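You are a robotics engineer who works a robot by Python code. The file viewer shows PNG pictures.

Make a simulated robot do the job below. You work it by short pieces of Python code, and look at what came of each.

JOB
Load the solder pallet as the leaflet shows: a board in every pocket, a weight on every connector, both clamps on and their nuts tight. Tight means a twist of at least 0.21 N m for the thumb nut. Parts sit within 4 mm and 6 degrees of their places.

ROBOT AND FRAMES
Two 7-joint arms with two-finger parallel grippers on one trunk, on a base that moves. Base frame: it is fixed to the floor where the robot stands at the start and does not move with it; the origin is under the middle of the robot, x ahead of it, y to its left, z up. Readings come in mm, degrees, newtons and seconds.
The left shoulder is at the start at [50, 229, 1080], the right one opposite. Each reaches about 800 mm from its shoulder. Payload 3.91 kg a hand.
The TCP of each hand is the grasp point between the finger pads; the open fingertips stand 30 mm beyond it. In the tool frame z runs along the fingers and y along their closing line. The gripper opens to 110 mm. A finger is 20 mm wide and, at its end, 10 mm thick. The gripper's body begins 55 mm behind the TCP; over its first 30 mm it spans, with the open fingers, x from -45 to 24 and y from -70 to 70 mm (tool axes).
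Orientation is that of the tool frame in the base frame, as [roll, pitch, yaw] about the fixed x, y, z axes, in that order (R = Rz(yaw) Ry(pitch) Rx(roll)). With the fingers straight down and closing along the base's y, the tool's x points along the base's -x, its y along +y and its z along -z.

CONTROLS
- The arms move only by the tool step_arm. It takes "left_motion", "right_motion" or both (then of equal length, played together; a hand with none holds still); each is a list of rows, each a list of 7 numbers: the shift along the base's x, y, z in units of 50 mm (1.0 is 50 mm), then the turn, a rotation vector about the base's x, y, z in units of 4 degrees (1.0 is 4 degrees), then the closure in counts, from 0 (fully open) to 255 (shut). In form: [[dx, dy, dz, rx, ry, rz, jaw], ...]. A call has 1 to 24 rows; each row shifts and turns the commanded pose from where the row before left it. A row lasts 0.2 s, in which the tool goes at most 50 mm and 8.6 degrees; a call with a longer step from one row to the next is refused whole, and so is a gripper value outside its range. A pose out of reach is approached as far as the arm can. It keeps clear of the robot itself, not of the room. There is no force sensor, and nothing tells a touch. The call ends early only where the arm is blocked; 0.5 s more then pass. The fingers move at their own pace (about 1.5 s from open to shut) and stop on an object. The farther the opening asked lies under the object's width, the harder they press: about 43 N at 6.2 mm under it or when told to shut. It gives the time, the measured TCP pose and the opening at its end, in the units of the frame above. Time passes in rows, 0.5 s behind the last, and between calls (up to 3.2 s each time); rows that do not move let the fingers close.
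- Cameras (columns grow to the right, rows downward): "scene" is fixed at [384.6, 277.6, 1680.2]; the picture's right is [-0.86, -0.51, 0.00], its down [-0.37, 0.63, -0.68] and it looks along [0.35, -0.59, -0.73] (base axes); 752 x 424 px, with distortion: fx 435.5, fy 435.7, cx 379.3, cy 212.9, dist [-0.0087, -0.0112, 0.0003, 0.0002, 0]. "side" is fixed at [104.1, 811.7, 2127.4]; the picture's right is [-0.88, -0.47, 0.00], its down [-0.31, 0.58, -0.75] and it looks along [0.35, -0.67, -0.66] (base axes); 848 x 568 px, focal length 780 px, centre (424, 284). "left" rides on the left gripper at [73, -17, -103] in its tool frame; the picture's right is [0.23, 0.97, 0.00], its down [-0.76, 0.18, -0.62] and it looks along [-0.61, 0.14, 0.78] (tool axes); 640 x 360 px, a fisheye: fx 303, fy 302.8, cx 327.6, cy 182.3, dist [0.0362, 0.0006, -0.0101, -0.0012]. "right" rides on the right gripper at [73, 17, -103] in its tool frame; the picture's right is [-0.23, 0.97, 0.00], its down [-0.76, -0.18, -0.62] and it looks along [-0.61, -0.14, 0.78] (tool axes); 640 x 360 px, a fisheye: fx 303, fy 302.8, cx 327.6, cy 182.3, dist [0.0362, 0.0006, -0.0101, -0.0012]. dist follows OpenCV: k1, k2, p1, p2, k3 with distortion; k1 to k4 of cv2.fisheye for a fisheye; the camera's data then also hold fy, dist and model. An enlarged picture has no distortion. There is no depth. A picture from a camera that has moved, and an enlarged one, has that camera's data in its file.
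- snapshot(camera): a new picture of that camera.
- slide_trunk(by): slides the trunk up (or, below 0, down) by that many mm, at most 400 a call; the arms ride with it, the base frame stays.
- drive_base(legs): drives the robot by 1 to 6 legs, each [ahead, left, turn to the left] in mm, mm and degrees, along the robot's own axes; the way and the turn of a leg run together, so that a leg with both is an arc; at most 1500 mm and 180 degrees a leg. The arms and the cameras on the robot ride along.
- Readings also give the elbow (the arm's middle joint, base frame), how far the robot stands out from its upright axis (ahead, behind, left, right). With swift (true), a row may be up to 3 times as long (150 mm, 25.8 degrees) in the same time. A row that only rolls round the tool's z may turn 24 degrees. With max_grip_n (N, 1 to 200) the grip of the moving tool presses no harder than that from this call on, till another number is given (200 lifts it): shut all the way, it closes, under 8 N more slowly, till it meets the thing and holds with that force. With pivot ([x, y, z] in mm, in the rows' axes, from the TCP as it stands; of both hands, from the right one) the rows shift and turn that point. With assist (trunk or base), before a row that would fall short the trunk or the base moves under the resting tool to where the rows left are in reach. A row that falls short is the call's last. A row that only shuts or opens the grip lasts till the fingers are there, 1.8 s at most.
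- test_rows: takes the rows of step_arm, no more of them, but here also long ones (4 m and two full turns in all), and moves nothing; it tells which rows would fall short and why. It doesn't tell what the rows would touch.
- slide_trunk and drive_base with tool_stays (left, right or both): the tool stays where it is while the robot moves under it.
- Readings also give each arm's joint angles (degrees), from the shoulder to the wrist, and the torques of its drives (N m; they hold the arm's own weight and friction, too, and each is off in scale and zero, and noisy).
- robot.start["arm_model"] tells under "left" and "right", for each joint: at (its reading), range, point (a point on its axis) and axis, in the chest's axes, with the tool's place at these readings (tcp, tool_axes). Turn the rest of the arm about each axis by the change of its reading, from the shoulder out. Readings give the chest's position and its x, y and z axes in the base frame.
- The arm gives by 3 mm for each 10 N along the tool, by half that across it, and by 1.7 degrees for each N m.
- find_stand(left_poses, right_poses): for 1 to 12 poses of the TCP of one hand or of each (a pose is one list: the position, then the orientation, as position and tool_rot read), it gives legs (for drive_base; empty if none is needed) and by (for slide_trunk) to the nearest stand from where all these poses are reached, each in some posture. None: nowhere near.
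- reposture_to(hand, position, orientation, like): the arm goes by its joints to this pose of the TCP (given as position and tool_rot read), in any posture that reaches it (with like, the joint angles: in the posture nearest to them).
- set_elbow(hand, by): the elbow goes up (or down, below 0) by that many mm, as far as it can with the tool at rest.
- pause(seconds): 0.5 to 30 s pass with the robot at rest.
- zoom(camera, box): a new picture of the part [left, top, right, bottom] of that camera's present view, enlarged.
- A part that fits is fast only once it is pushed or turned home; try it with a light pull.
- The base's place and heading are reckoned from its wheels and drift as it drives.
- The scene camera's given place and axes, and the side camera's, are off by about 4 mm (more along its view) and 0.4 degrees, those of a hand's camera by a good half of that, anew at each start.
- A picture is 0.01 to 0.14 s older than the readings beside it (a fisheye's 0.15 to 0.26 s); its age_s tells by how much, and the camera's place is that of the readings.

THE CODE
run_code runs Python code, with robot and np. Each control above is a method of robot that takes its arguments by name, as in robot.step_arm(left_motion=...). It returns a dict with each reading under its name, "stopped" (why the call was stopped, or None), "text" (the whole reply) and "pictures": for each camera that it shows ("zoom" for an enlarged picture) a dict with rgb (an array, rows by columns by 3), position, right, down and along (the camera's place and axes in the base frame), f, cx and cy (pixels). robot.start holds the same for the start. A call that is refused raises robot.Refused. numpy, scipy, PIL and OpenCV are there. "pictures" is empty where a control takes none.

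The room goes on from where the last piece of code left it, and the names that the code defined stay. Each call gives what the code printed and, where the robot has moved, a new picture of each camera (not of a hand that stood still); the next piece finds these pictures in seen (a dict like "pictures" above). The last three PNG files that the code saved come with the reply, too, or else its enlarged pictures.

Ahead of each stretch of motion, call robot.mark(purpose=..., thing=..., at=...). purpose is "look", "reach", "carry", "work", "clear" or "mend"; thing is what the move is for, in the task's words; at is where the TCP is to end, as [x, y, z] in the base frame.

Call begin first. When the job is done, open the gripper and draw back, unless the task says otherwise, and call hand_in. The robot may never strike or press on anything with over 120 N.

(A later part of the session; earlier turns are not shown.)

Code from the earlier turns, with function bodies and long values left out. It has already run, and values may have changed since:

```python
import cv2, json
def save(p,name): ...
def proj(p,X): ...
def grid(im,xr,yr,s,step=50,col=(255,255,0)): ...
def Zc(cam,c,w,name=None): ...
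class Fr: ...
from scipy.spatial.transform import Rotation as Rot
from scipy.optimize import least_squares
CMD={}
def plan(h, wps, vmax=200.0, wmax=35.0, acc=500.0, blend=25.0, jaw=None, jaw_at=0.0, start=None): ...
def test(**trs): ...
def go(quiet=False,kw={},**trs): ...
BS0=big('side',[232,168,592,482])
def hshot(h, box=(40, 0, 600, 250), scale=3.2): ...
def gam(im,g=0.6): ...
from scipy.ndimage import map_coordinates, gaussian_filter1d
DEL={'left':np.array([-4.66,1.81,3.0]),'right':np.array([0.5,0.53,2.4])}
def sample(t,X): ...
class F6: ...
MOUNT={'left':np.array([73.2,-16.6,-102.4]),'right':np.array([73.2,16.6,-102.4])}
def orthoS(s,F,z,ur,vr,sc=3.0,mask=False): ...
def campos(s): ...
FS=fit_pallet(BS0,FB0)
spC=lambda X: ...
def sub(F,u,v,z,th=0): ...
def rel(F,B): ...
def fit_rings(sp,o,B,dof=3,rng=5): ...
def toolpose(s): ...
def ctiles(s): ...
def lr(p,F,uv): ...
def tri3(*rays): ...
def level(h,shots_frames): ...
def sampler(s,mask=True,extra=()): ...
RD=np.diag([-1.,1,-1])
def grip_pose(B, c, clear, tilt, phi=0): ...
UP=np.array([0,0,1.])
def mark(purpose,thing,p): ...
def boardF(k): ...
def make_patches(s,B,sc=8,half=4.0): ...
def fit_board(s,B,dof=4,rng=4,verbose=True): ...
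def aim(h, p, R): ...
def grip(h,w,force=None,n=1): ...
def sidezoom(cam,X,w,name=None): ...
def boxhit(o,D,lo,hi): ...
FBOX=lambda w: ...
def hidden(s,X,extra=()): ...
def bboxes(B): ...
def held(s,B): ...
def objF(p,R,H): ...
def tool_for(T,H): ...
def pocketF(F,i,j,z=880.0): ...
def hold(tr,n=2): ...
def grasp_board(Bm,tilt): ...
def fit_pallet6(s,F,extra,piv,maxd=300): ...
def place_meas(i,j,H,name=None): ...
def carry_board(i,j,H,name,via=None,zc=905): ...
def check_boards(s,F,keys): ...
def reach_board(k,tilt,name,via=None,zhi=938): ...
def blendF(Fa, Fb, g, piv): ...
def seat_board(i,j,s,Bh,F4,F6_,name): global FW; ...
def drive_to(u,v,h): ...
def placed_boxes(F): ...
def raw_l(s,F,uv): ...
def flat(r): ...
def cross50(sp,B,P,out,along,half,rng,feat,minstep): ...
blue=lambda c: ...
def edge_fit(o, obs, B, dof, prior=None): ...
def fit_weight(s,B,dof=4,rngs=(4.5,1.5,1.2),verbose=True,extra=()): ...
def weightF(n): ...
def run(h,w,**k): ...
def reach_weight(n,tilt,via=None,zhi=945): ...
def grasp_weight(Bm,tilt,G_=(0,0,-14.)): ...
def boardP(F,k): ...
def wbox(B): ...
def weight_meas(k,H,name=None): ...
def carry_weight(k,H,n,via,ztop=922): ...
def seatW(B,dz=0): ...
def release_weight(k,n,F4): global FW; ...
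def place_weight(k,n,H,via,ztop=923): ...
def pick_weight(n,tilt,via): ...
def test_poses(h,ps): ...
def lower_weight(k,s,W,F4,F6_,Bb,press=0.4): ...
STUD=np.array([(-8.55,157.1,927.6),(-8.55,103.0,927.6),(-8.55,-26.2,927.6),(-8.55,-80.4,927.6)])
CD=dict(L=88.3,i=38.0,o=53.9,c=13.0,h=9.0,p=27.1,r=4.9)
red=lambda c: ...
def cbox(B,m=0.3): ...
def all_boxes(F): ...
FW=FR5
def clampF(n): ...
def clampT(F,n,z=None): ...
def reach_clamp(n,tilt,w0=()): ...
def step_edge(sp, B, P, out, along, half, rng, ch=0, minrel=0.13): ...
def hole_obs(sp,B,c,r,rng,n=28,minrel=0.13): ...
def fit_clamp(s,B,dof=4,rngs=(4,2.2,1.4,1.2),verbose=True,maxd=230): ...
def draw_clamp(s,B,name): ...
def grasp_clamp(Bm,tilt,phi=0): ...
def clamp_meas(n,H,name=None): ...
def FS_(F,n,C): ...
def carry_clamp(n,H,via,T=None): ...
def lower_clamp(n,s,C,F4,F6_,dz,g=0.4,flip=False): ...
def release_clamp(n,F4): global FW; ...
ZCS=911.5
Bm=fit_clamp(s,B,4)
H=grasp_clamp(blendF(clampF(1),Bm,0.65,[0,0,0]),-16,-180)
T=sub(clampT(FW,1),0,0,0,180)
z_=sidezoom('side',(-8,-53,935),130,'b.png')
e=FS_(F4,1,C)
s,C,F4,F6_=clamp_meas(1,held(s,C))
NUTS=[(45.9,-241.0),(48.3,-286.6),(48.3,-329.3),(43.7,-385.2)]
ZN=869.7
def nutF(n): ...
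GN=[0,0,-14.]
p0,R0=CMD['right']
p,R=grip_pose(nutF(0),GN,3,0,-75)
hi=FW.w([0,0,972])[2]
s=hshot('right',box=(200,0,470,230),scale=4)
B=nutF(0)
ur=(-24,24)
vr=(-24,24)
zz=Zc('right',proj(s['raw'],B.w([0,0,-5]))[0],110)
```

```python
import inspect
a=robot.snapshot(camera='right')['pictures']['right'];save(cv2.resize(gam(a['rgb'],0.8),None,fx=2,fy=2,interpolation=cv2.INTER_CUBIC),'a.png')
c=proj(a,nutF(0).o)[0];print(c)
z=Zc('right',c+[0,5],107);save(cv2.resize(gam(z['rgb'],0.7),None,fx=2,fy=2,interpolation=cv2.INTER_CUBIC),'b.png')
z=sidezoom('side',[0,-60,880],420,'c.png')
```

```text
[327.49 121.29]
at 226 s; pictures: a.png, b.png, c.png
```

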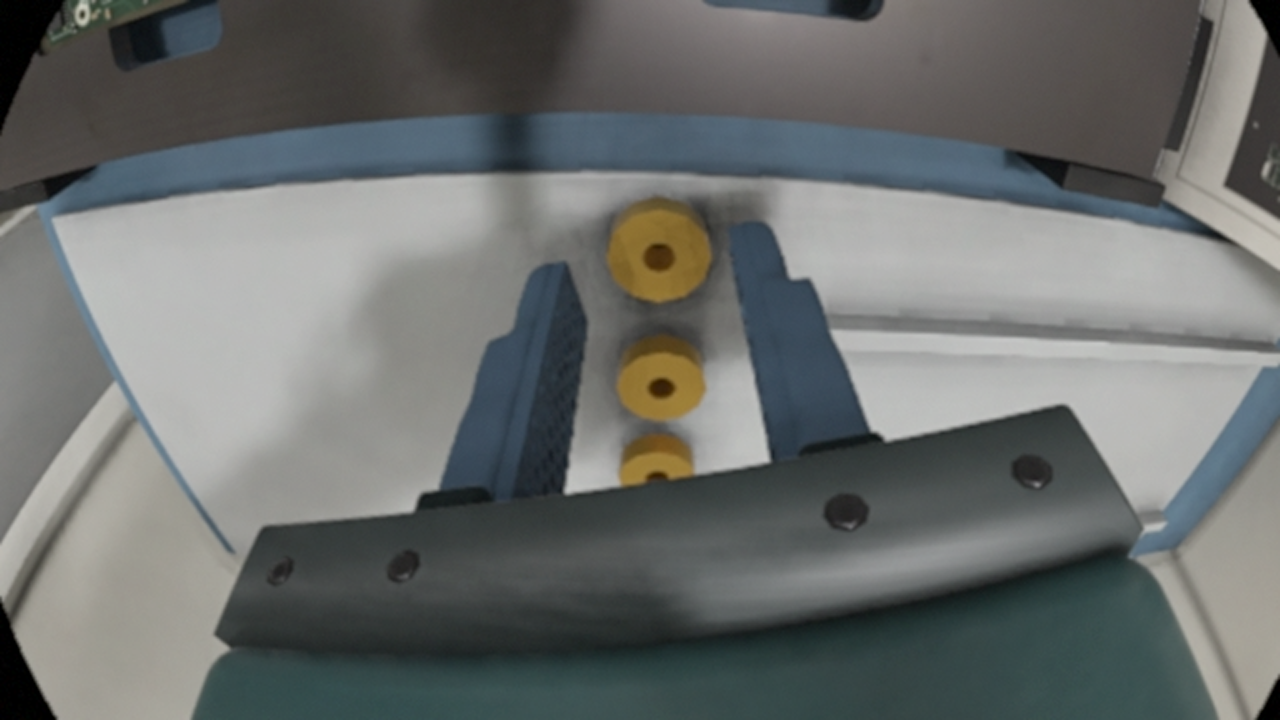

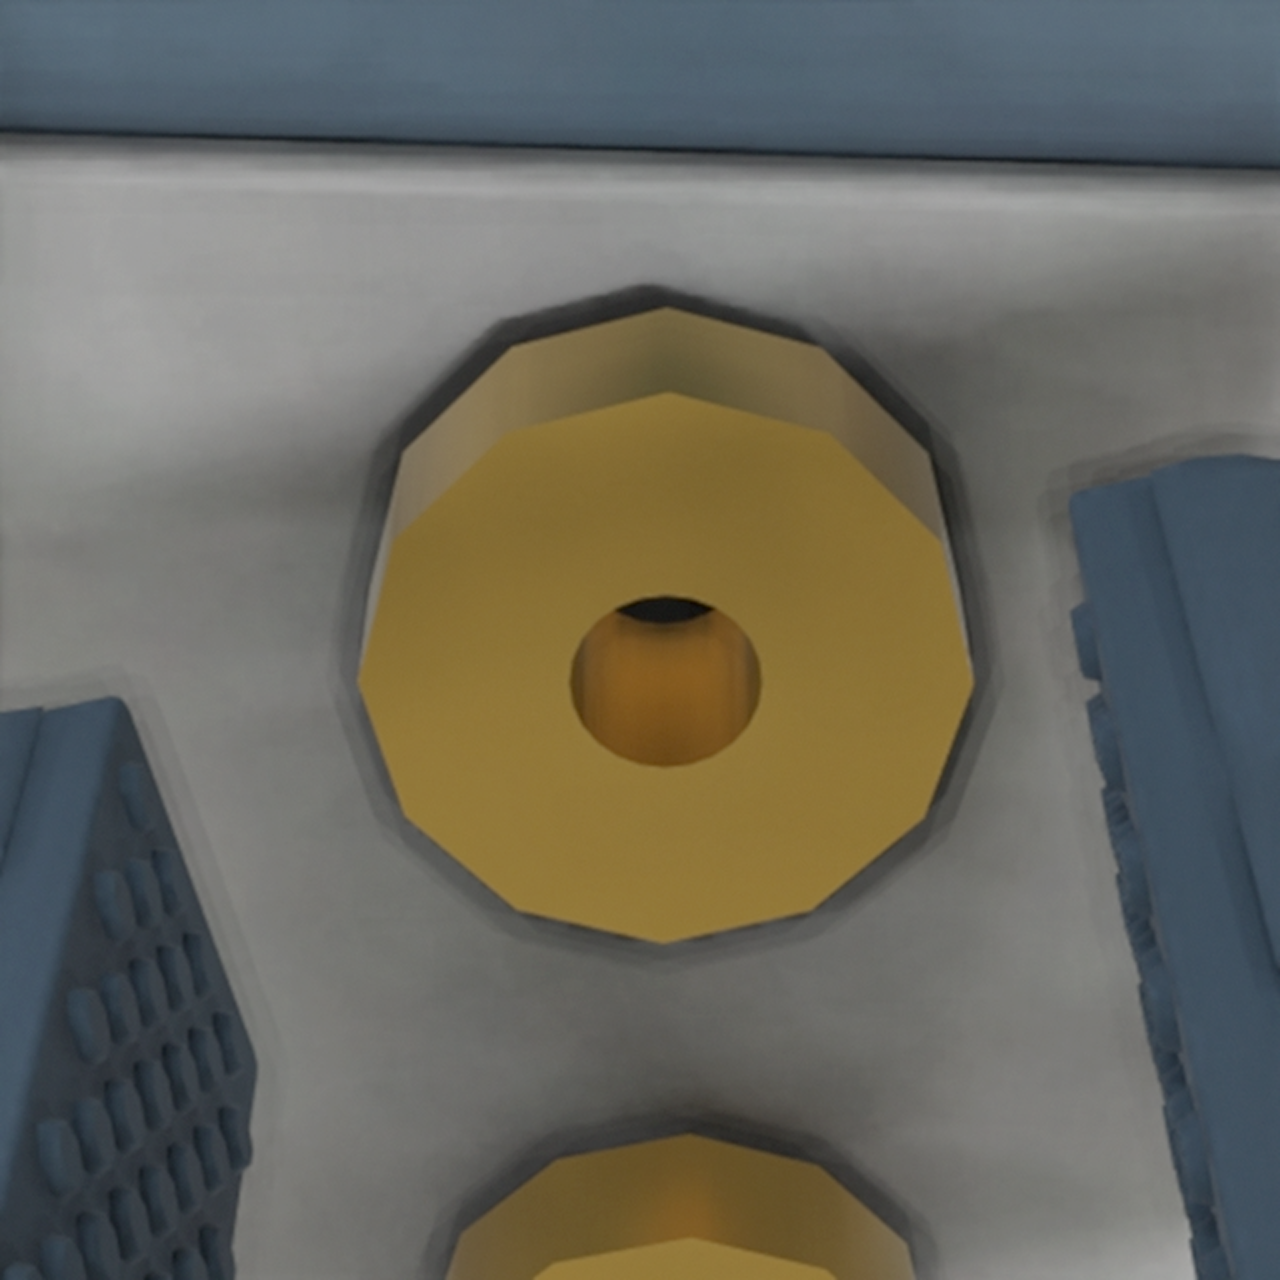

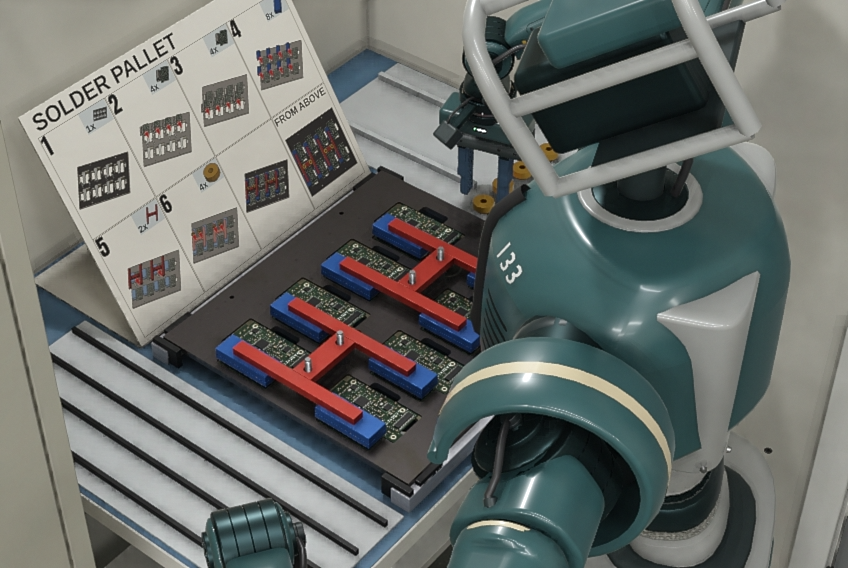

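```python
ND=dict(R=13.85,r=4.3,h=9.0)
def col_edge(sp,B,P,out,along,half,rng,mins=4.0):
    t=np.arange(-rng-0.5,rng+0.5+1e-6,0.05);a=np.linspace(-half,half,max(int(half*8),5))
    c,ok=sp(B.w(np.array(P)+t[None,:,None]*np.array(out)+a[:,None,None]*np.array(along)))
    if not ok.all(): return None
    f=c.mean(0);g=np.linalg.norm(gaussian_filter1d(f,2.5,order=1,axis=0,mode='nearest'),axis=1);g[:9]=0;g[-9:]=0
    k=int(np.argmax(g))
    if k<=9 or k>=len(t)-10: return None
    if np.linalg.norm(f[k+7]-f[k-7])<mins: return None
    den=g[k-1]-2*g[k]+g[k+1];return t[k]+(0.5*(g[k-1]-g[k+1])/den if den<0 else 0)*0.05
def yel(c): return np.clip(c[...,0]-c[...,2],0,None)/(c.sum(-1)+15)
def nut_obs(sp,o,B,rng,hole=True,side=True):
    obs=[];ol=B.l(o);ap=ND['R']*np.cos(np.pi/12);hl=ND['R']*np.sin(np.pi/12)
    for k in range(12):
        a=np.radians(15+30*k);N=np.array([np.cos(a),np.sin(a),0]);A=np.array([-N[1],N[0],0])
        vis=(ol@N-ap)/ol[2]
        if abs(vis)<0.1 and vis>-0.02: continue
        if vis>0 and not side: continue
        for d in (-1.7,0,1.7):
            P=N*ap+A*d;r_=rng if vis<=0 else min(rng,0.6*vis*ND['h'])
            e=col_edge(sp,B,P,N,A,0.8,r_,10 if vis<=0 else 4)
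            if e is not None: obs.append((B.w(P+N*e),P,N,('e' if vis<=0 else 't',k)))
    if hole:
        for a in np.arange(24)*np.pi/12:
            N=np.array([np.cos(a),np.sin(a),0]);P=N*ND['r'];e=col_edge(sp,B,P,N,[-N[1],N[0],0],0.25,min(rng,1.0),5)
            if e is not None: obs.append((B.w(P+N*e),P,N,('h',0)))
    return obs
def nut_coarse(sp,o,B,rng=5):
    # slide the silhouette of the prism over the yellow mask
    sc=4;g=np.arange(-26,26,1/sc);V,U=np.meshgrid(g,g);c,ok=sp(B.w(np.stack([U,V,0*U],-1)))
    m=np.where(ok,np.clip((yel(c)-0.06)/0.1,0,1)*2-1,0).astype(np.float32)
    ol=B.l(o);a=np.arange(24)*np.pi/12;pts=[]
    for z in (0,-ND['h']):
        X=np.c_[13.6*np.cos(a),13.6*np.sin(a),np.full(24,z)];pts.append((ol+(X-ol)*(ol[2]/(ol[2]-z)))[:,:2])
    hull=cv2.convexHull(np.round((np.vstack(pts)[:,::-1]+26)*sc*16).astype(np.int32));T=np.zeros(m.shape,np.uint8);cv2.fillConvexPoly(T,hull,1,8,4)
    D=cv2.dilate(T,np.ones((13,13),np.uint8));T=(2*T.astype(np.float32)-D);n=int(rng*sc)
    r=cv2.matchTemplate(np.pad(m,n),T,cv2.TM_CCORR);i,j=np.unravel_index(np.argmax(r),r.shape)
    return sub(B,(i-n)/sc,(j-n)/sc,0)
def nut_yaw(sp,o,B):
    ol=B.l(o);A=[];Rr=[]
    for a in np.radians(np.arange(0,360,2.5)):
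        N=np.array([np.cos(a),np.sin(a),0])
        if (ol@N-13.5)/ol[2]>-0.03: continue
        e=col_edge(sp,B,N*13.6,N,[-N[1],N[0],0],0.2,1.2,10)
        if e is not None: A.append(a);Rr.append(e)
    A=np.array(A);M=np.c_[np.ones(len(A)),np.cos(A),np.sin(A),np.cos(12*A),np.sin(12*A)];x=np.linalg.lstsq(M,np.array(Rr),rcond=None)[0]
    return np.degrees(np.arctan2(x[4],x[3]))/12,np.hypot(x[3],x[4])
def fit_nut(s,B,dof=3,coarse=5,yaw=True,extra=(),hole=True,verbose=True):
    sp=sampler(s,True,extra) if 'tiles' in s else (lambda X:sample(s,X));o=campos(s)
    if coarse: B=nut_coarse(sp,o,B,coarse)
    if yaw: y,amp=nut_yaw(sp,o,B);B=sub(B,0,0,0,y)
    for rng in (1.2,0.7,0.5):
        obs=nut_obs(sp,o,B,rng,hole);B,r_=edge_fit(o,obs,B,dof)
    if verbose: print('nut fit',' '.join('%s n%d %.2f'%(k,sum(x[3][0]==k for x in obs),np.median([e for e,x in zip(r_,obs) if x[3][0]==k])) for k in sorted(set(x[3][0] for x in obs))),'mad %.3f'%np.median(abs(r_)))
    return B
def draw_nut(s,B,name,w=24,sc=16,extra=None):
    im=gam(orthoS(s,B,0,(-w,w),(-w,w),sc),0.7).copy();px=lambda X:(int((w-X[1])*sc*16),int((w-X[0])*sc*16))
    for k in range(12):
        a=np.radians(30*k);cv2.circle(im,px([ND['R']*np.cos(a),ND['R']*np.sin(a)]),40,(255,0,0),-1,16,4)
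        cv2.circle(im,px([ND['r']*np.cos(a),ND['r']*np.sin(a)]),24,(0,255,255),-1,16,4)
    if extra is not None:
        ol=B.l(campos(s))
        for X in extra:
            X=B.l(X);Y=ol+(X-ol)*ol[2]/(ol[2]-X[2]);cv2.circle(im,px(Y),24,(0,255,0),-1,16,4)
    if name: save(im,name)
    return im
s=hshot('right',box=(200,0,460,250),scale=5)
B=fit_nut(s,nutF(0),3);print(rel(FW,B))
B4=fit_nut(s,B,4,0,False);print(rel(FW,B4))
B6=fit_nut(s,B,6,0,False);print(rel(FW,B6))
draw_nut(s,B,'a.png')
for n in (1,2):
    b=fit_nut(s,nutF(n),3);print(rel(FW,b));b=fit_nut(s,b,4,0,False);print(rel(FW,b))
print(FBOX(19), MOUNT['right'],DEL['right'])
```

```text
nut fit e n18 0.05 h n24 0.02 t n12 0.06 mad 0.039
[  46.98 -241.86  869.7     1.15    0.      0.  ]
nut fit e n18 -0.00 h n24 0.01 t n12 0.00 mad 0.008
[  46.96 -241.55  870.26    1.48    0.      0.  ]
nut fit e n18 -0.00 h n24 0.01 t n12 0.01 mad 0.007
[  46.97 -241.54  870.28    1.45   -0.13    0.03]
nut fit e n18 0.03 h n24 0.02 t n15 0.05 mad 0.028
[  49.33 -287.24  869.7    -0.12    0.      0.  ]
nut fit e n18 -0.01 h n24 0.00 t n15 0.01 mad 0.013
[  49.31 -286.84  870.15   -0.09    0.      0.  ]
Traceback (most recent call last):
  File "code89", line 53, in fit_nut
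    obs=nut_obs(sp,o,B,rng,hole);B,r_=edge_fit(o,obs,B,dof)
                                      ~~~~~~~~^^^^^^^^^^^^^
  File "code56", line 29, in edge_fit
    so=least_squares(res,np.zeros(dof),loss='soft_l1',f_scale=0.07);x=so.x
  File "code56", line 26, in res
    B2=bump(B,xx,[0,0,0]);ol=B2.l(o);d=B2.l(Xw)-ol;Y=ol+d*((M[:,2]-ol[2])/d[:,2])[:,None]
                                       ~~~~^^^^
  File "code28", line 6, in l
    def l(s,p): return (np.array(p,float)-s.o)@s.R
                        ~~~~~~~~~~~~~~~~~^~~~
ValueError: operands could not be broadcast together with shapes (0,) (3,)
at 226 s; pictures: a.png
```

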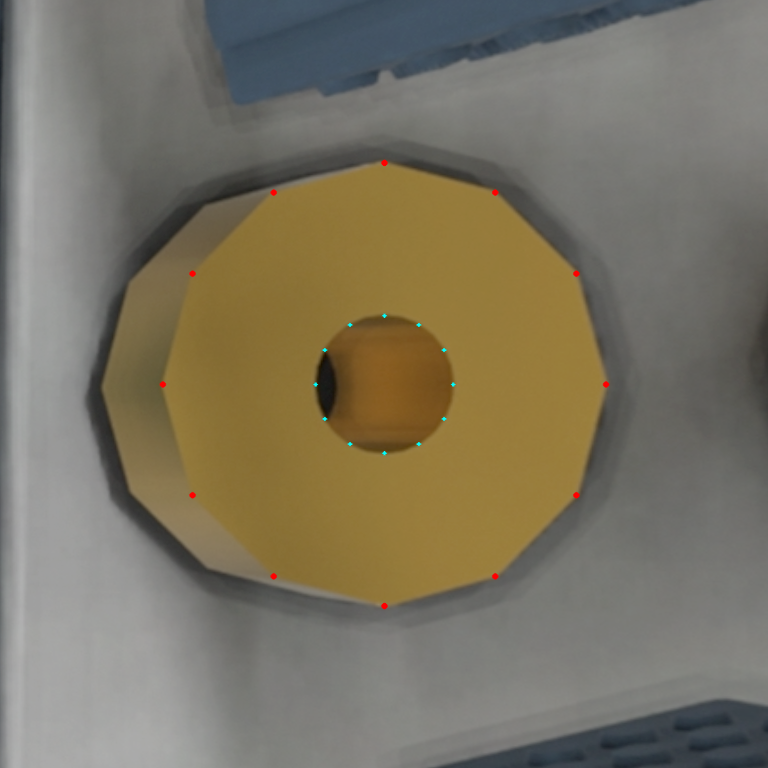

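```python
print(FBOX(19), MOUNT['right'],DEL['right'])
print(FW.R, FW.th)
ND['R']=13.9;ND['r']=4.315
B=fit_nut(s,B,4,0,False);print(rel(FW,B))
def studF(i,F=None): return sub(F or FW,STUD[i][0],STUD[i][1],927.6,0)
print(STUD)
for i in range(4):
    p,R=grip_pose(studF(i),[0,0,0],3,0,0)
    ps=[grip_pose(studF(i),[0,0,0],20,0,ph) for ph in (0,70)]
    print(i,test_poses('right',ps))
```

```text
[([-46, -75, -120], [25, 75, -53]), ([-10.7, 18.2, 2], [10.7, 30, 31]), ([-10.7, -30, 2], [10.7, -18.2, 31]), ([-10.7, 18.2, -15], [10.7, 35.3, 3]), ([-10.7, -35.3, -15], [10.7, -18.2, 3]), ([-10.7, 18.2, -35], [10.7, 39, -15]), ([-10.7, -39, -35], [10.7, -18.2, -15]), ([-10.7, 18.2, -56], [10.7, 45, -35]), ([-10.7, -45, -56], [10.7, -18.2, -35])] [  73.2   16.6 -102.4] [0.63 0.48 2.47]
[[ 0.98  0.18  0.  ]
 [-0.18  0.98  0.  ]
 [ 0.    0.    1.  ]] -10.308437401416734
nut fit e n18 -0.00 h n24 0.01 t n12 0.00 mad 0.009
[  46.98 -241.83  869.75    1.48    0.      0.  ]
[[ -8.55 157.1  927.6 ]
 [ -8.55 103.   927.6 ]
 [ -8.55 -26.2  927.6 ]
 [ -8.55 -80.4  927.6 ]]
0 every row is in reach
1 every row is in reach
2 every row is in reach
3 right hand would fall short: row 2 (row 2: joint 7 at its end (1 is at the shoulder); short by 3.0 mm and 5.0 degrees; another posture of the arm reaches the last pose; with assist the robot looks for a place from which the rows are in reach)
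at 226 s; pictures: scene, side
```

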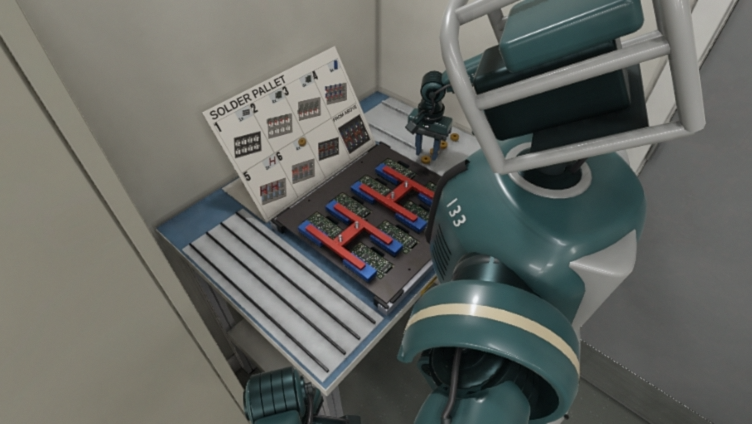

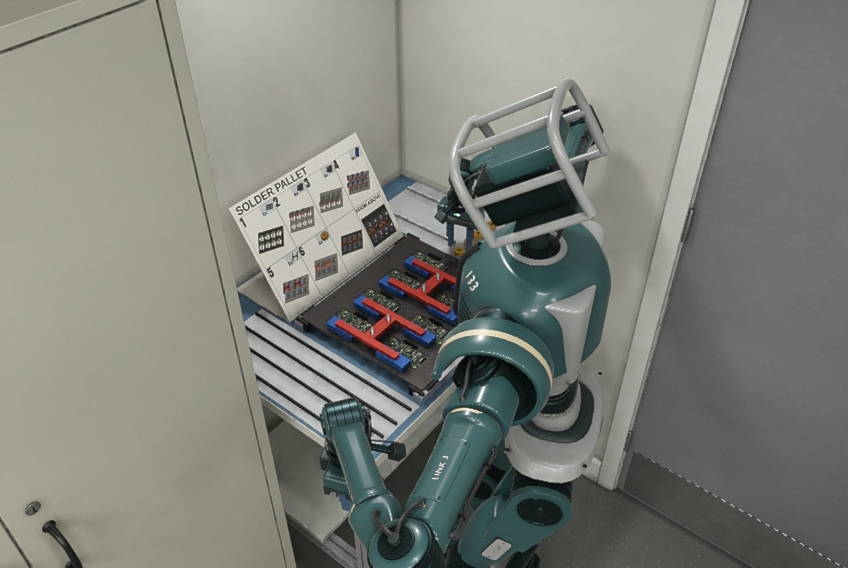

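```python
NB=B
p,R=grip_pose(NB,GN,3,0,-75)
print(FW.l(CMD['right'][0]),FW.l(p))
mark('reach','thumb nut 1',p)
tr=plan('right',[(p,R)],vmax=60,acc=200)
tr=hold(tr,1)+[(p,R,255.)]
print(len(tr),test(right=tr))
r=go(right=tr,kw={'max_grip_n':25})
s=hshot('right',box=(200,0,460,250),scale=5)
B=fit_nut(s,NB,4,2,False);print(rel(FW,B),rel(NB,B));H=held(s,B);print(H)
B6=fit_nut(s,B,6,0,False);print(rel(FW,B6))
draw_nut(s,B,'a.png');print(r['right_joint torques'])
```

```text
[  45.9 -241.   910.7] [  46.98 -241.83  888.75]
6 every row is in reach
right t=228.0 tcp [  46.5  -241.02  889.31] err [-0.48  0.81  0.56] [-0.22  0.04  0.02] w 26.1 elbow [-170.46 -358.03 1250.31] q [52.1, 98.0, -86.4, 107.1, -95.7, 56.3, -73.6] chest z 1231.4
nut fit e n9 -0.00 h n24 0.01 t n9 -0.01 mad 0.011
[  47.2  -243.27  869.24    0.97    0.      0.  ] [ 0.18 -1.44 -0.51 -0.52  0.    0.  ]
(array([[-0.27,  0.96, -0.  ],
       [ 0.96,  0.27, -0.  ],
       [-0.  , -0.  , -1.  ]]), array([-1.41, -0.15, 19.52]))
nut fit e n10 0.00 h n24 0.01 t n9 -0.01 mad 0.008
[  47.19 -243.09  869.52    0.96   -0.14    0.24]
[3.8, 7.62, 4.74, 0.23, -0.04, -0.13, 0.1]
at 228 s; pictures: scene, right, side, a.png
```

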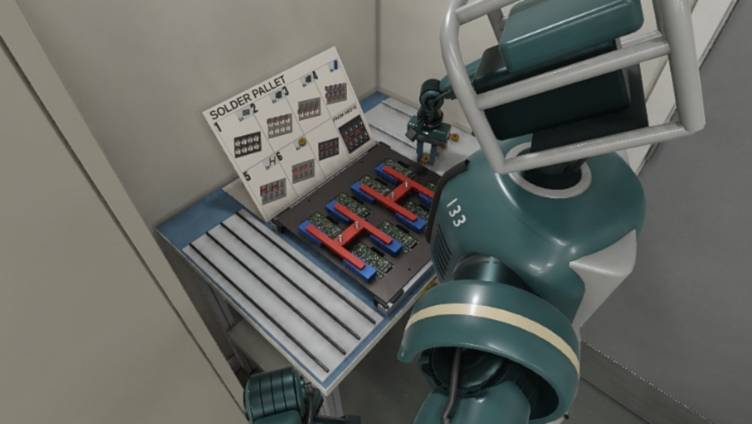

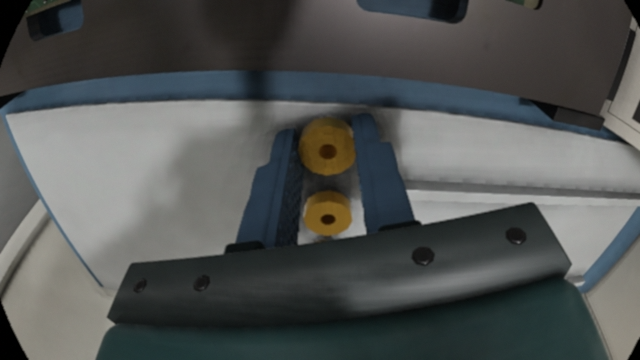

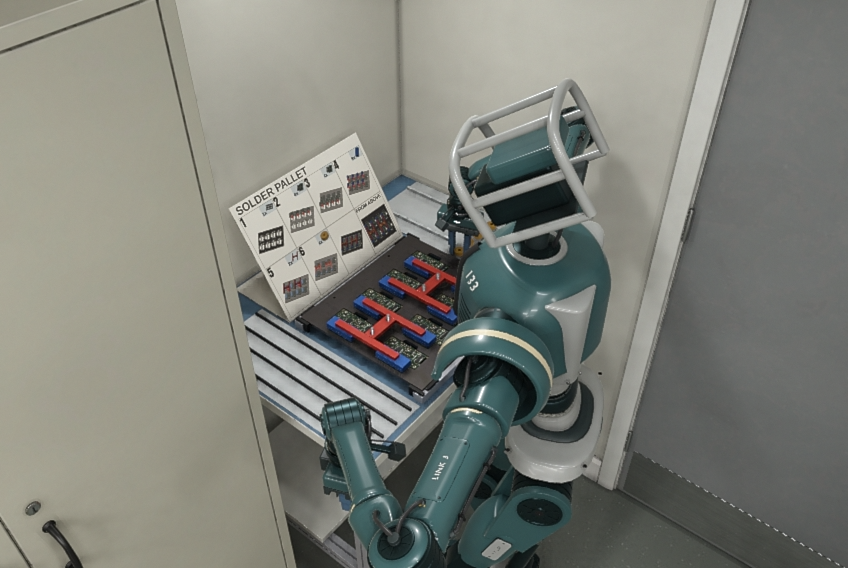

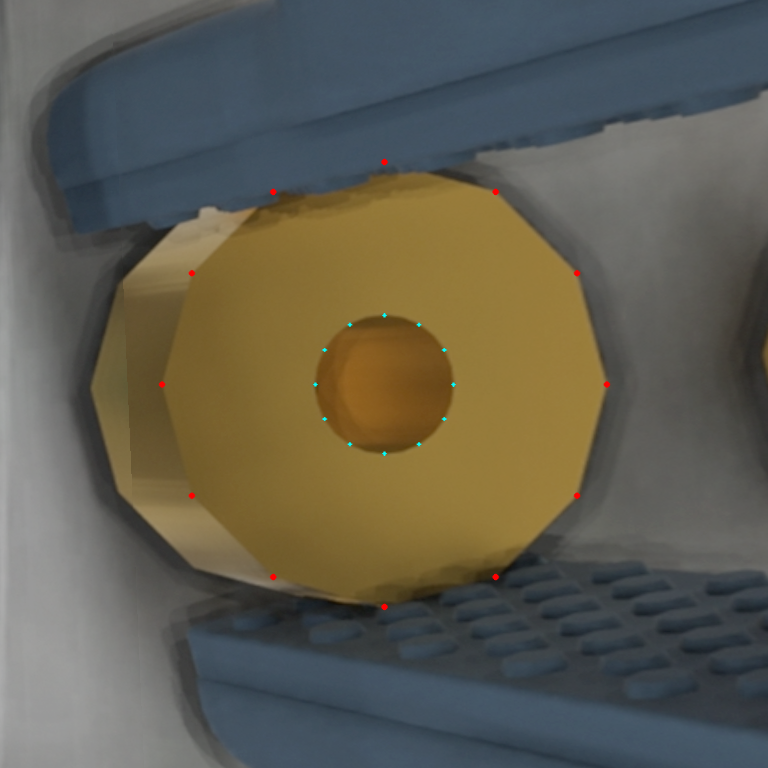

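```python
def nut_tool(F,i,zb,phi,H):
    # tool pose that puts the held nut on the axis of stud i, its bottom at height zb, tool yaw phi
    R=F.R@Rot.from_euler('z',phi,degrees=True).as_matrix()@RD
    return F.w([STUD[i][0],STUD[i][1],zb+14])-R@H[1],R
def Rphi(phi,F=None): return (F or FW).R@Rot.from_euler('z',phi,degrees=True).as_matrix()@RD
def carry_plan(i,phi0,phi1,H,F=None):
    F=F or FW
    p0,R0=CMD['right'];l0=FW.l(p0);ph,Rh=nut_tool(F,i,930.6,phi1,H);lh=FW.l(ph);d=lh-l0;d[2]=0;L=np.linalg.norm(d)
    w=[(FW.w(l0+[0,0,38]),R0),(FW.w(np.r_[(l0+d*45/L)[:2],lh[2]+20]),Rphi(phi0+8)),(FW.w(np.r_[(l0+d*0.6)[:2],lh[2]+26]),Rphi(phi0+8+(phi1-phi0-8)*0.52)),(FW.w(lh+[0,0,18]),Rh),(FW.w(lh+[0,0,9]),Rh)]
    tr=plan('right',w,vmax=200,wmax=40,acc=450,blend=25)
    tr+=plan('right',[(ph,Rh)],vmax=25,acc=120,start=tr[-1][:2])
    return hold(tr)
tr=carry_plan(0,-73.5,70,H)
for t in tr: print(FW.l(t[0]+t[1]@(H[1]+[0,0,14])), '%.0f'%(np.degrees(np.arctan2(*(FW.R.T@t[1][:,1])[[1,0]]))-90),end=' | ')
print(len(tr));print(test_poses('right',[t[:2] for t in tr[::2]]))
```

```text
[  47.24 -243.22  863.59] -74 | [  47.   -241.55  888.07] -74 | [  44.46 -222.93  919.33] -70 | [  41.29 -199.69  945.29] -66 | [  38.4  -177.98  951.24] -58 | [  35.57 -156.66  951.89] -50 | [  32.73 -135.33  952.55] -43 | [  29.86 -113.97  953.2 ] -35 | [ 26.98 -92.59 953.86] -27 | [ 24.08 -71.2  954.52] -20 | [ 21.15 -49.8  955.17] -12 | [ 18.2  -28.39 955.83] -4 | [ 15.25  -7.19 956.35] 4 | [ 12.5   12.47 955.82] 11 | [  9.81  31.51 954.87] 19 | [  7.09  50.54 953.92] 27 | [  4.35  69.56 952.97] 34 | [  1.59  88.56 952.03] 42 | [ -1.2  107.56 951.08] 50 | [ -4.   126.53 950.13] 58 | [ -6.76 145.1  949.2 ] 65 | [ -8.49 156.7  947.15] 70 | [ -8.55 157.1  939.6 ] 70 | [ -8.55 157.1  937.45] 70 | [ -8.55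 157.1  932.75] 70 | [ -8.55 157.1  930.6 ] 70 | [ -8.55 157.1  930.6 ] 70 | [ -8.55 157.1  930.6 ] 70 | 28
every row is in reach
at 228 s; pictures: scene, side
```

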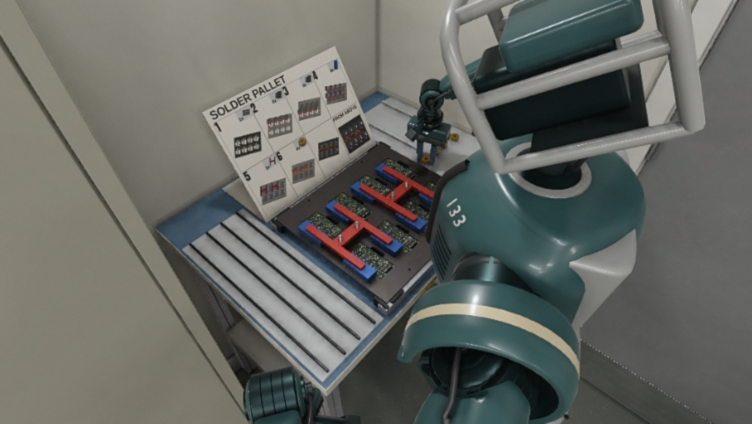

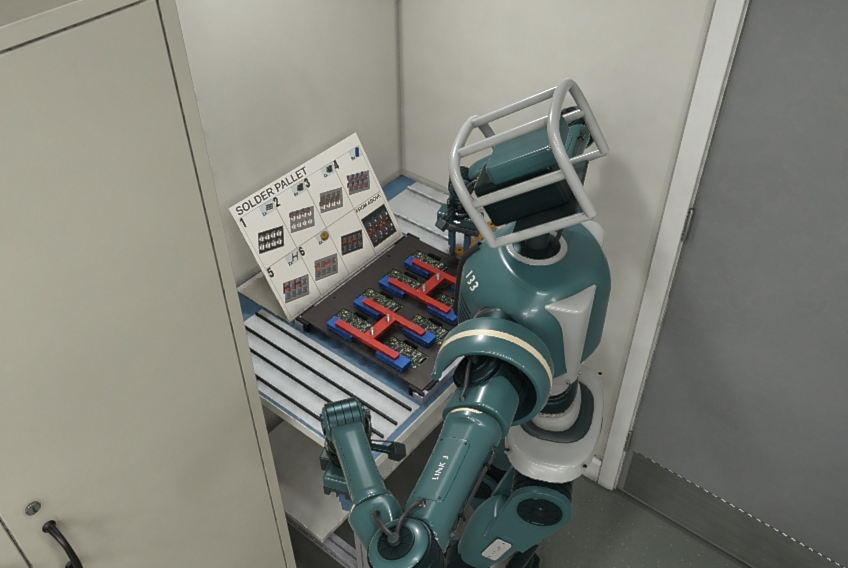

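```python
mark('carry','thumb nut 1 onto its stud',tr[-1][0])
go(right=tr[:23],quiet=True);r=go(right=tr[23:])
print(r['right joints allow a turn about the tool\'s z of'],r['right_joint torques'])
s=hshot('right',box=(0,0,640,250),scale=4)
B=fit_nut(s,objF(*toolpose(s),H),4,0,False);print('slip',rel(objF(*toolpose(s),H),B));print(rel(FW,B))
a=s['raw'];c=proj(a,B.w([0,0,-10]))[0]
z=Zc('right',c,107);save(cv2.resize(gam(z['rgb'],0.7),None,fx=1.5,fy=1.5,interpolation=cv2.INTER_CUBIC),'a.png')
z=sidezoom('side',[STUD[0][0],STUD[0][1],930],141,'b.png')
z=sidezoom('scene',[STUD[0][0],STUD[0][1],930],125,'c.png')
```

```text
right t=234.1 tcp [ -9.85 156.52 965.91] err [-0.68  0.69  1.79] [ 0.25 -0.2  -0.09] w 26.1 elbow [  14.84 -142.39 1141.61] q [68.6, 39.2, -80.1, 117.7, -106.7, 94.0, -151.4] chest z 1226.2
[330.0, -20.0] [11.18, 0.75, 5.19, 1.89, -0.13, -0.16, 0.08]
nut fit e n9 -0.03 h n24 0.01 t n10 0.00 mad 0.017
slip [-0.02 -0.12 -0.24  0.03  0.    0.  ]
[ -8.38 157.27 944.37 144.23   0.09  -0.21]
at 234 s; pictures: scene, right, side, a.png, b.png, c.png
```

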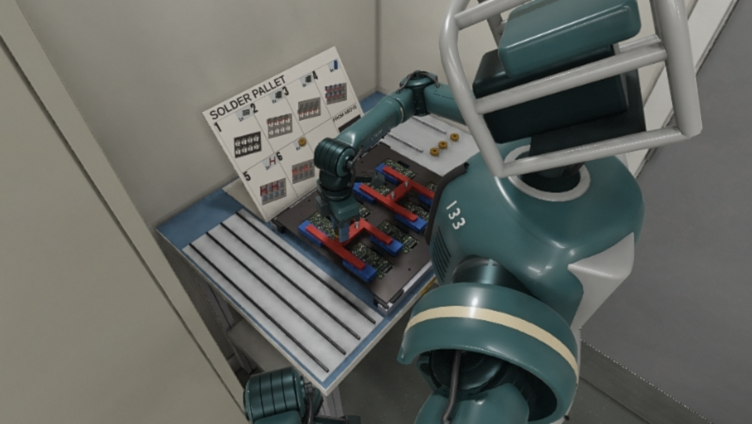

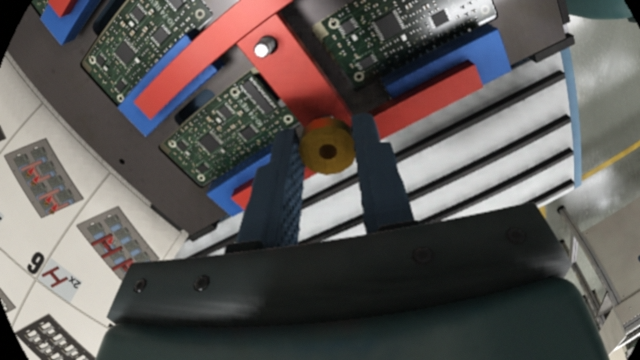

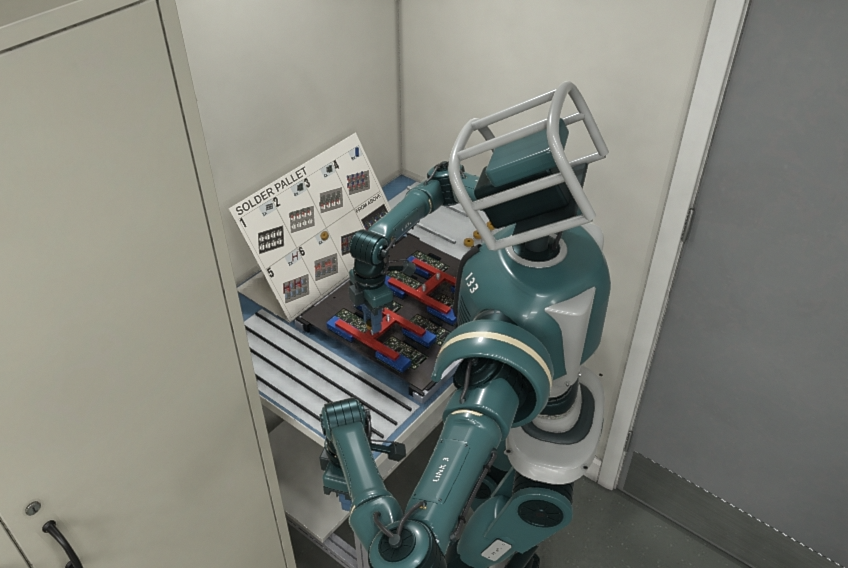

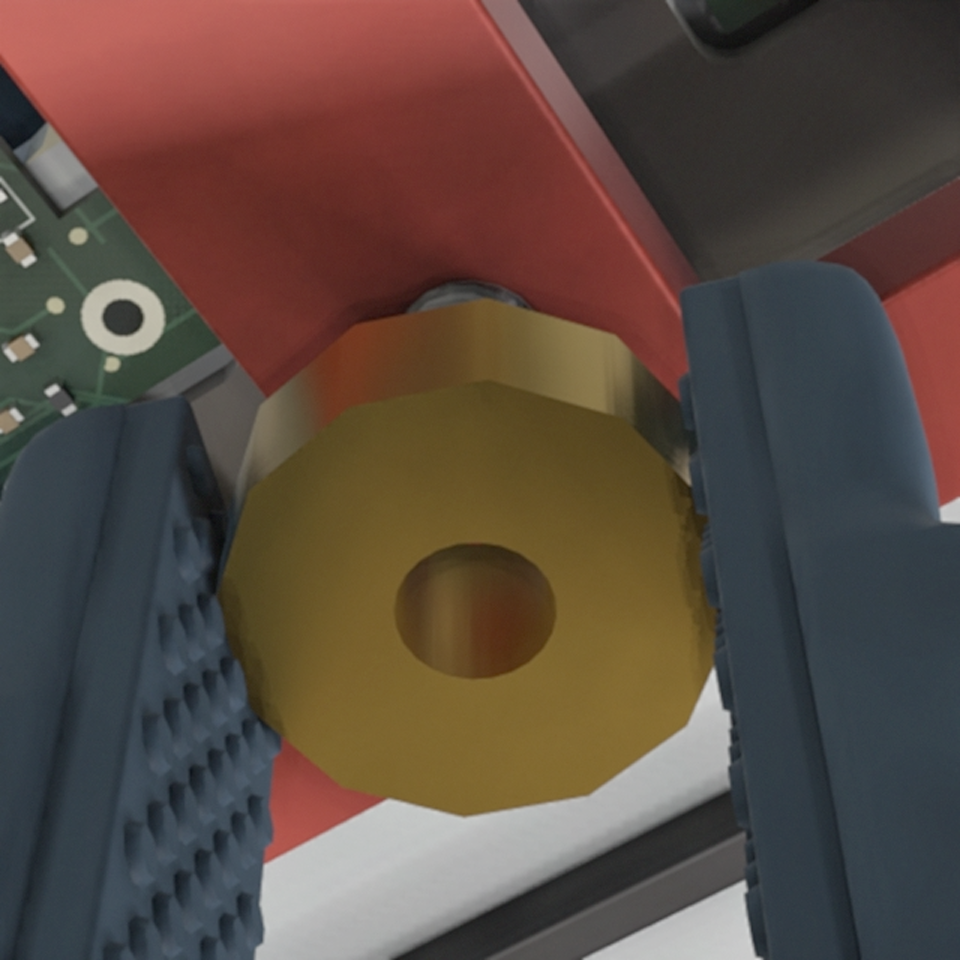

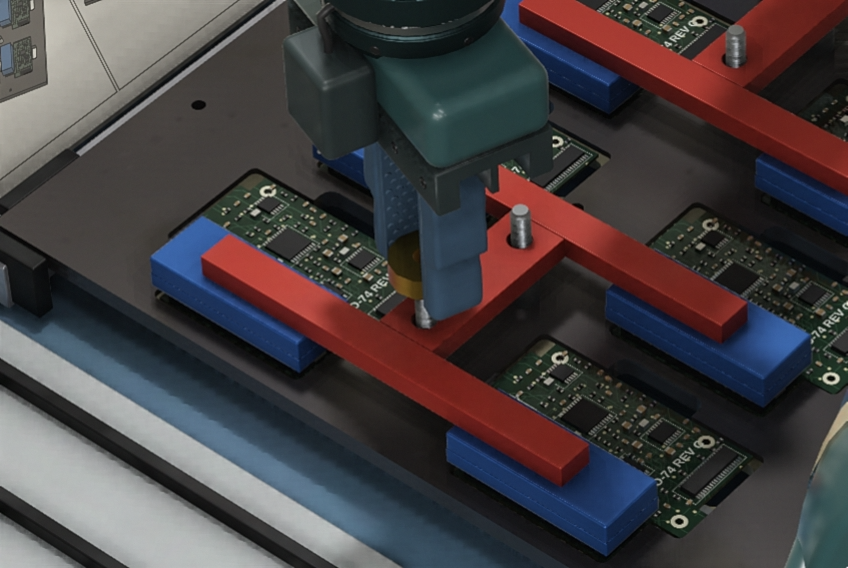

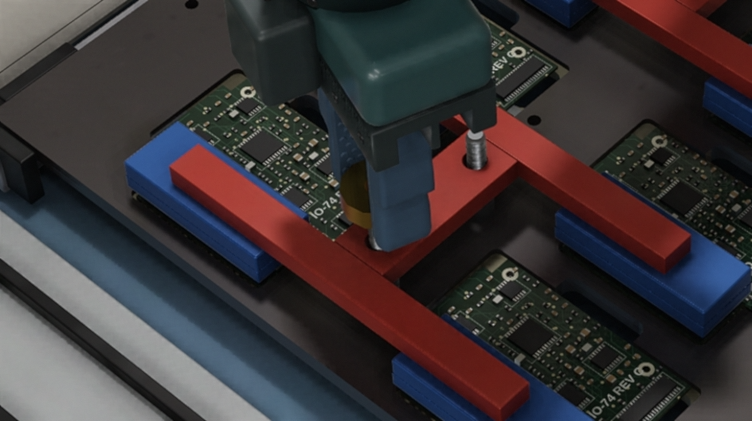

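```python
COFF={0:(0.2,0.1,0.0),1:(0.35,0.55,0.24)}
def clampP(F,n):
    c=STUD[2*n:2*n+2].mean(0);o=COFF[n];return sub(F,c[0]+o[0],c[1]+o[1],ZCS,-90+o[2])
def frame_from_clamp(C,n):
    L=clampP(F6(np.eye(3),np.zeros(3)),n);R=C.R@L.R.T;return F6(R,C.o-R@L.o)
def nbox(B): return [(B,[-14.3,-14.3,-9.3],[14.3,14.3,0.3]),(B,[-8,-8,-14.3],[8,8,0])]
def sbox(F,i): return [(studF(i,F),[-4.4,-4.4,-16],[4.4,4.4,0.3])]
NON={}   # stud -> top height of the nut on it
def fit_clamp_x(s,B,dof,extra,rngs=(2.2,1.4,1.2)):
    global sampler
    old=sampler
    sampler=lambda s_,mask=True,ex=(): old(s_,mask,extra)
    try: return fit_clamp(s,B,dof,rngs=rngs)
    finally: sampler=old
def over(F,i,B):
    e=rel(F,B);return np.array([e[0]-STUD[i][0],e[1]-STUD[i][1],e[2]-14-927.6,e[4],e[5]])
def stud_meas(s,i,B,F=None,pallet=True):
    F=F or FW;n=i//2
    ex=nbox(B)+[b for j in range(4) for b in sbox(F,j)]+[b for j in NON if j!=i for b in nbox(sub(F,*STUD[j][:2],NON[j]))]
    C4=fit_clamp_x(s,clampP(F,n),4,ex);C6=fit_clamp_x(s,C4,6,ex,(1.4,1.2))
    out={'c4':frame_from_clamp(C4,n),'c6':frame_from_clamp(C6,n)}
    if pallet:
        ex2=ex+all_boxes(F)+cbox(clampP(F,0))+cbox(clampP(F,1));piv=np.r_[STUD[i][:2],881]
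        try: out['p4'],out['p6']=fit_pallet6(s,out['c4'],ex2,piv)
        except Exception as e: print('pallet fit failed',e)
    for k,Fk in out.items(): print(k,'nut over stud (u,v,gap,tilts)',over(Fk,i,B),'stud in FW',FW.l(Fk.w(STUD[i])))
    return out
M=stud_meas(s,0,B)
# neighbour stud's top as a check
F=M['c6'];im=gam(orthoS(s,F,927.6,(-8.55-12,-8.55+12),(103-12,103+12),20),0.8).copy()
cv2.circle(im,(240,240),60,(255,0,0),1,16);cv2.circle(im,(240,240),80,(0,255,0),1,16)
im2=gam(orthoS(s,F,ZCS,(-8.55-12,-8.55+12),(157.1-12,157.1+12),20),0.8).copy();cv2.circle(im2,(240,240),80,(0,255,0),1,16);cv2.circle(im2,(240,240),int(20*CD['r']),(255,255,0),1,16)
im3=gam(orthoS(s,F,ZCS,(-8.55-12,-8.55+12),(103-12,103+12),20),0.8).copy();cv2.circle(im3,(240,240),80,(0,255,0),1,16);cv2.circle(im3,(240,240),int(20*CD['r']),(255,255,0),1,16)
save(np.hstack([im,im3,im2]),'a.png');print(CD)
```

```text
clamp fit L-1/0 n6 -0.11 L+1/0 n3 -0.01 c+1/0 n7 -0.09 i-1/0 n15 0.29 o-1/0 n9 0.01 o+1/0 n19 0.12 mad 0.115
clamp fit L-1/0 n6 -0.04 L+1/0 n3 -0.02 c+1/0 n7 -0.04 i-1/0 n15 0.30 o-1/0 n9 -0.00 o+1/0 n19 0.13 mad 0.103
pallet fit n 34 (u 18, v 16) inl 29 mad 0.051 centre [ 758.66 -370.09  877.71] yaw -10.42 tilt [-0.21 -0.  ]
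c4 nut over stud (u,v,gap,tilts) [-1.11 -1.47  3.15  0.09 -0.21] stud in FW [ -7.26 158.74 927.22]
c6 nut over stud (u,v,gap,tilts) [-1.02 -1.33  3.08  0.07  0.05] stud in FW [ -7.31 158.67 927.3 ]
p4 nut over stud (u,v,gap,tilts) [-0.67 -1.    3.33  0.09 -0.21] stud in FW [ -7.71 158.28 927.04]
p6 nut over stud (u,v,gap,tilts) [-1.23 -1.08  3.13 -0.08 -0.33] stud in FW [ -7.21 158.35 927.24]
{'L': 88.05, 'i': 38.1, 'o': 53.62, 'c': 13.02, 'h': 9.0, 'p': 27.1, 'r': 4.9}
at 234 s; pictures: a.png
```

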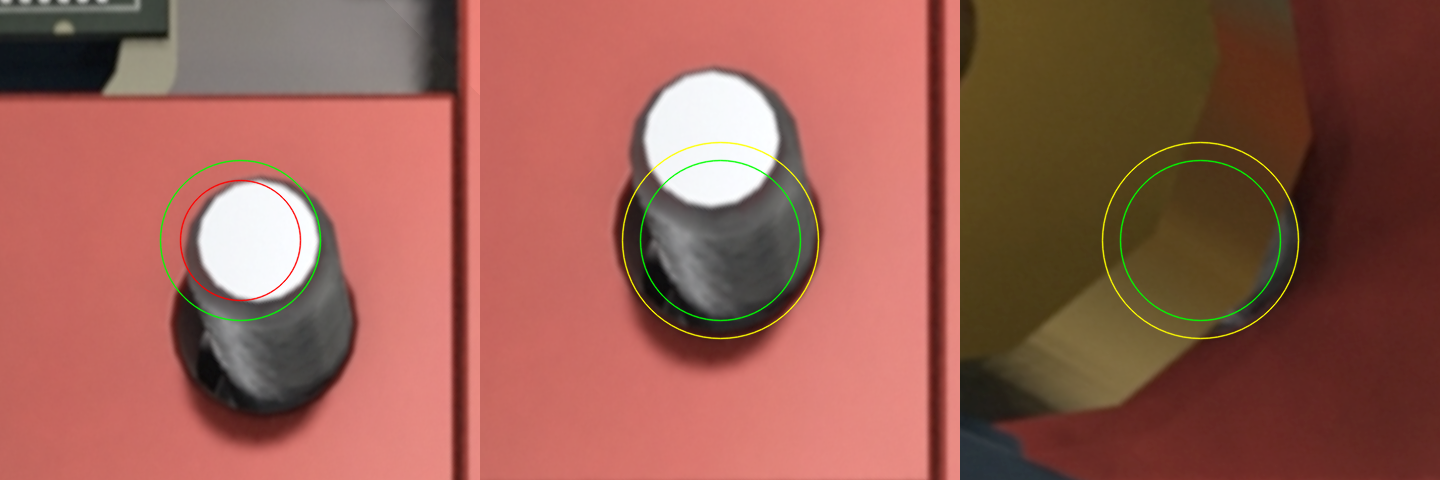

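```python
def fit_studtop(s,F,j,extra=()):
    sp=sampler(s,True,extra);o=campos(s);B=studF(j,F)
    sc=8;g=np.arange(-7,7,1/sc);V,U=np.meshgrid(g,g);c,ok=sp(B.w(np.stack([U,V,0*U],-1)))
    if not ok.all(): return None
    best=None
    # coarse: ring contrast round a uniform disc
    f=c.min(-1).astype(np.float32);rr=np.hypot(*np.meshgrid(np.arange(-28,29),np.arange(-28,29)))/sc
    T=((rr<2.8)/(rr<2.8).sum()-((rr>3.15)&(rr<3.5))/((rr>3.15)&(rr<3.5)).sum()).astype(np.float32)
    r=abs(cv2.matchTemplate(f,T,cv2.TM_CCORR));a,b=np.unravel_index(np.argmax(r),r.shape);B=sub(B,g[a+28],g[b+28],0)
    for rng in (0.6,0.4):
        obs=[]
        for a in np.arange(24)*np.pi/12:
            N=np.array([np.cos(a),np.sin(a),0]);e=col_edge(sp,B,N*3.0,N,[-N[1],N[0],0],0.2,rng,8)
            if e is not None: obs.append((a,e))
        A=np.array(obs);Mx=np.c_[np.cos(A[:,0]),np.sin(A[:,0]),np.ones(len(A))];so=least_squares(lambda x:Mx@x-A[:,1],np.zeros(3),loss='soft_l1',f_scale=0.05);B=sub(B,so.x[0],so.x[1],0)
    print('stud',j,'top: n',len(A),'r %.2f'%(3+so.x[2]),'mad %.3f'%np.median(abs(so.fun)),'offset in F',F.l(B.o)[:2]-STUD[j][:2])
    return F.l(B.o)[:2]-STUD[j][:2]
for k in M:
    d=fit_studtop(s,M[k],1);print(k,over(M[k],0,B)[:2]-d)
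```

```text
stud 1 top: n 24 r 2.97 mad 0.012 offset in F [-0.12 -0.98]
c4 [-0.99 -0.49]
stud 1 top: n 24 r 2.97 mad 0.012 offset in F [-0.03 -0.89]
c6 [-0.99 -0.44]
stud 1 top: n 24 r 2.97 mad 0.012 offset in F [ 0.15 -0.5 ]
p4 [-0.82 -0.5 ]
stud 1 top: n 24 r 2.97 mad 0.012 offset in F [-0.32 -0.59]
p6 [-0.91 -0.49]
at 234 s; pictures: none, as the robot has not moved
```

```python
p0,R0=CMD['right'];d=FW.R@np.array([0.75,0.4,0]);dz=FW.R[:,2]
tr=hold([(p0+d-1.0*dz,R0,255.),(p0+d-3.2*dz,R0,255.),(p0+d-5.1*dz,R0,255.)])
mark('carry','thumb nut 1 onto its stud',tr[-1][0])
r=go(right=tr)
print(r['right_joint torques'])
def meas(i,H,pallet=False,box=(0,0,640,250)):
    s=hshot('right',box=box,scale=4)
    B0=objF(*toolpose(s),H);B=fit_nut(s,B0,4,2,False);B6=fit_nut(s,B,6,0,False,verbose=False);print('nut in hand',held(s,B)[1],'change',rel(B0,B),'6dof',rel(B0,B6))
    M=stud_meas(s,i,B,pallet=pallet);j=i^1
    if j not in NON:
        d=fit_studtop(s,M['c6'],j)
        if d is not None: print('=> offset from stud',over(M['c6'],i,B)[:2]-d)
    return s,B,M
s,B,M=meas(0,H)
def shots(s,B,i):
    c=proj(s['raw'],B.w([0,0,-10]))[0];z=Zc('right',c,107);a=gam(z['rgb'],0.7)
    b=gam(sidezoom('side',[STUD[i][0],STUD[i][1],925],141)['rgb'],0.8)[124:444,264:584];c=gam(sidezoom('scene',[STUD[i][0],STUD[i][1],925],125)['rgb'],0.8)[52:372,216:536]
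    save(np.hstack([cv2.resize(a,(640,640)),np.vstack([b,c])]),'a.png')
shots(s,B,0)
```

```text
right t=235.2 tcp [ -9.67 155.53 960.31] err [-1.25 -0.7   1.29] [ 0.25 -0.2  -0.09] w 26.1 elbow [  13.07 -142.71 1138.41] q [68.1, 39.1, -80.6, 117.3, -107.5, 93.3, -151.6] chest z 1226.2
[11.57, 1.21, 5.49, 2.16, 0.03, -0.07, 0.12]
nut fit e n9 -0.02 h n24 0.01 t n9 0.01 mad 0.016
nut in hand [-1.49 -0.19 19.72] change [-0.02 -0.1  -0.2  -0.06  0.    0.  ] 6dof [-0.03  0.22  0.3  -0.18 -0.37  0.42]
clamp fit L-1/0 n6 -0.11 L+1/0 n3 -0.01 c+1/0 n7 -0.10 i-1/0 n15 0.27 o-1/0 n9 0.02 o+1/0 n19 0.12 mad 0.105
clamp fit L-1/0 n6 -0.04 L+1/0 n3 -0.01 c+1/0 n7 -0.05 i-1/0 n15 0.29 o-1/0 n9 0.01 o+1/0 n19 0.12 mad 0.097
c4 nut over stud (u,v,gap,tilts) [-0.41 -0.79 -2.65  0.06 -0.25] stud in FW [ -7.22 158.45 927.96]
c6 nut over stud (u,v,gap,tilts) [-0.33 -0.68 -2.7   0.06 -0.02] stud in FW [ -7.27 158.38 928.01]
stud 1 top: n 24 r 2.97 mad 0.011 offset in F [-0.07 -0.9 ]
=> offset from stud [-0.26  0.22]
at 235 s; pictures: scene, right, side, a.png
```

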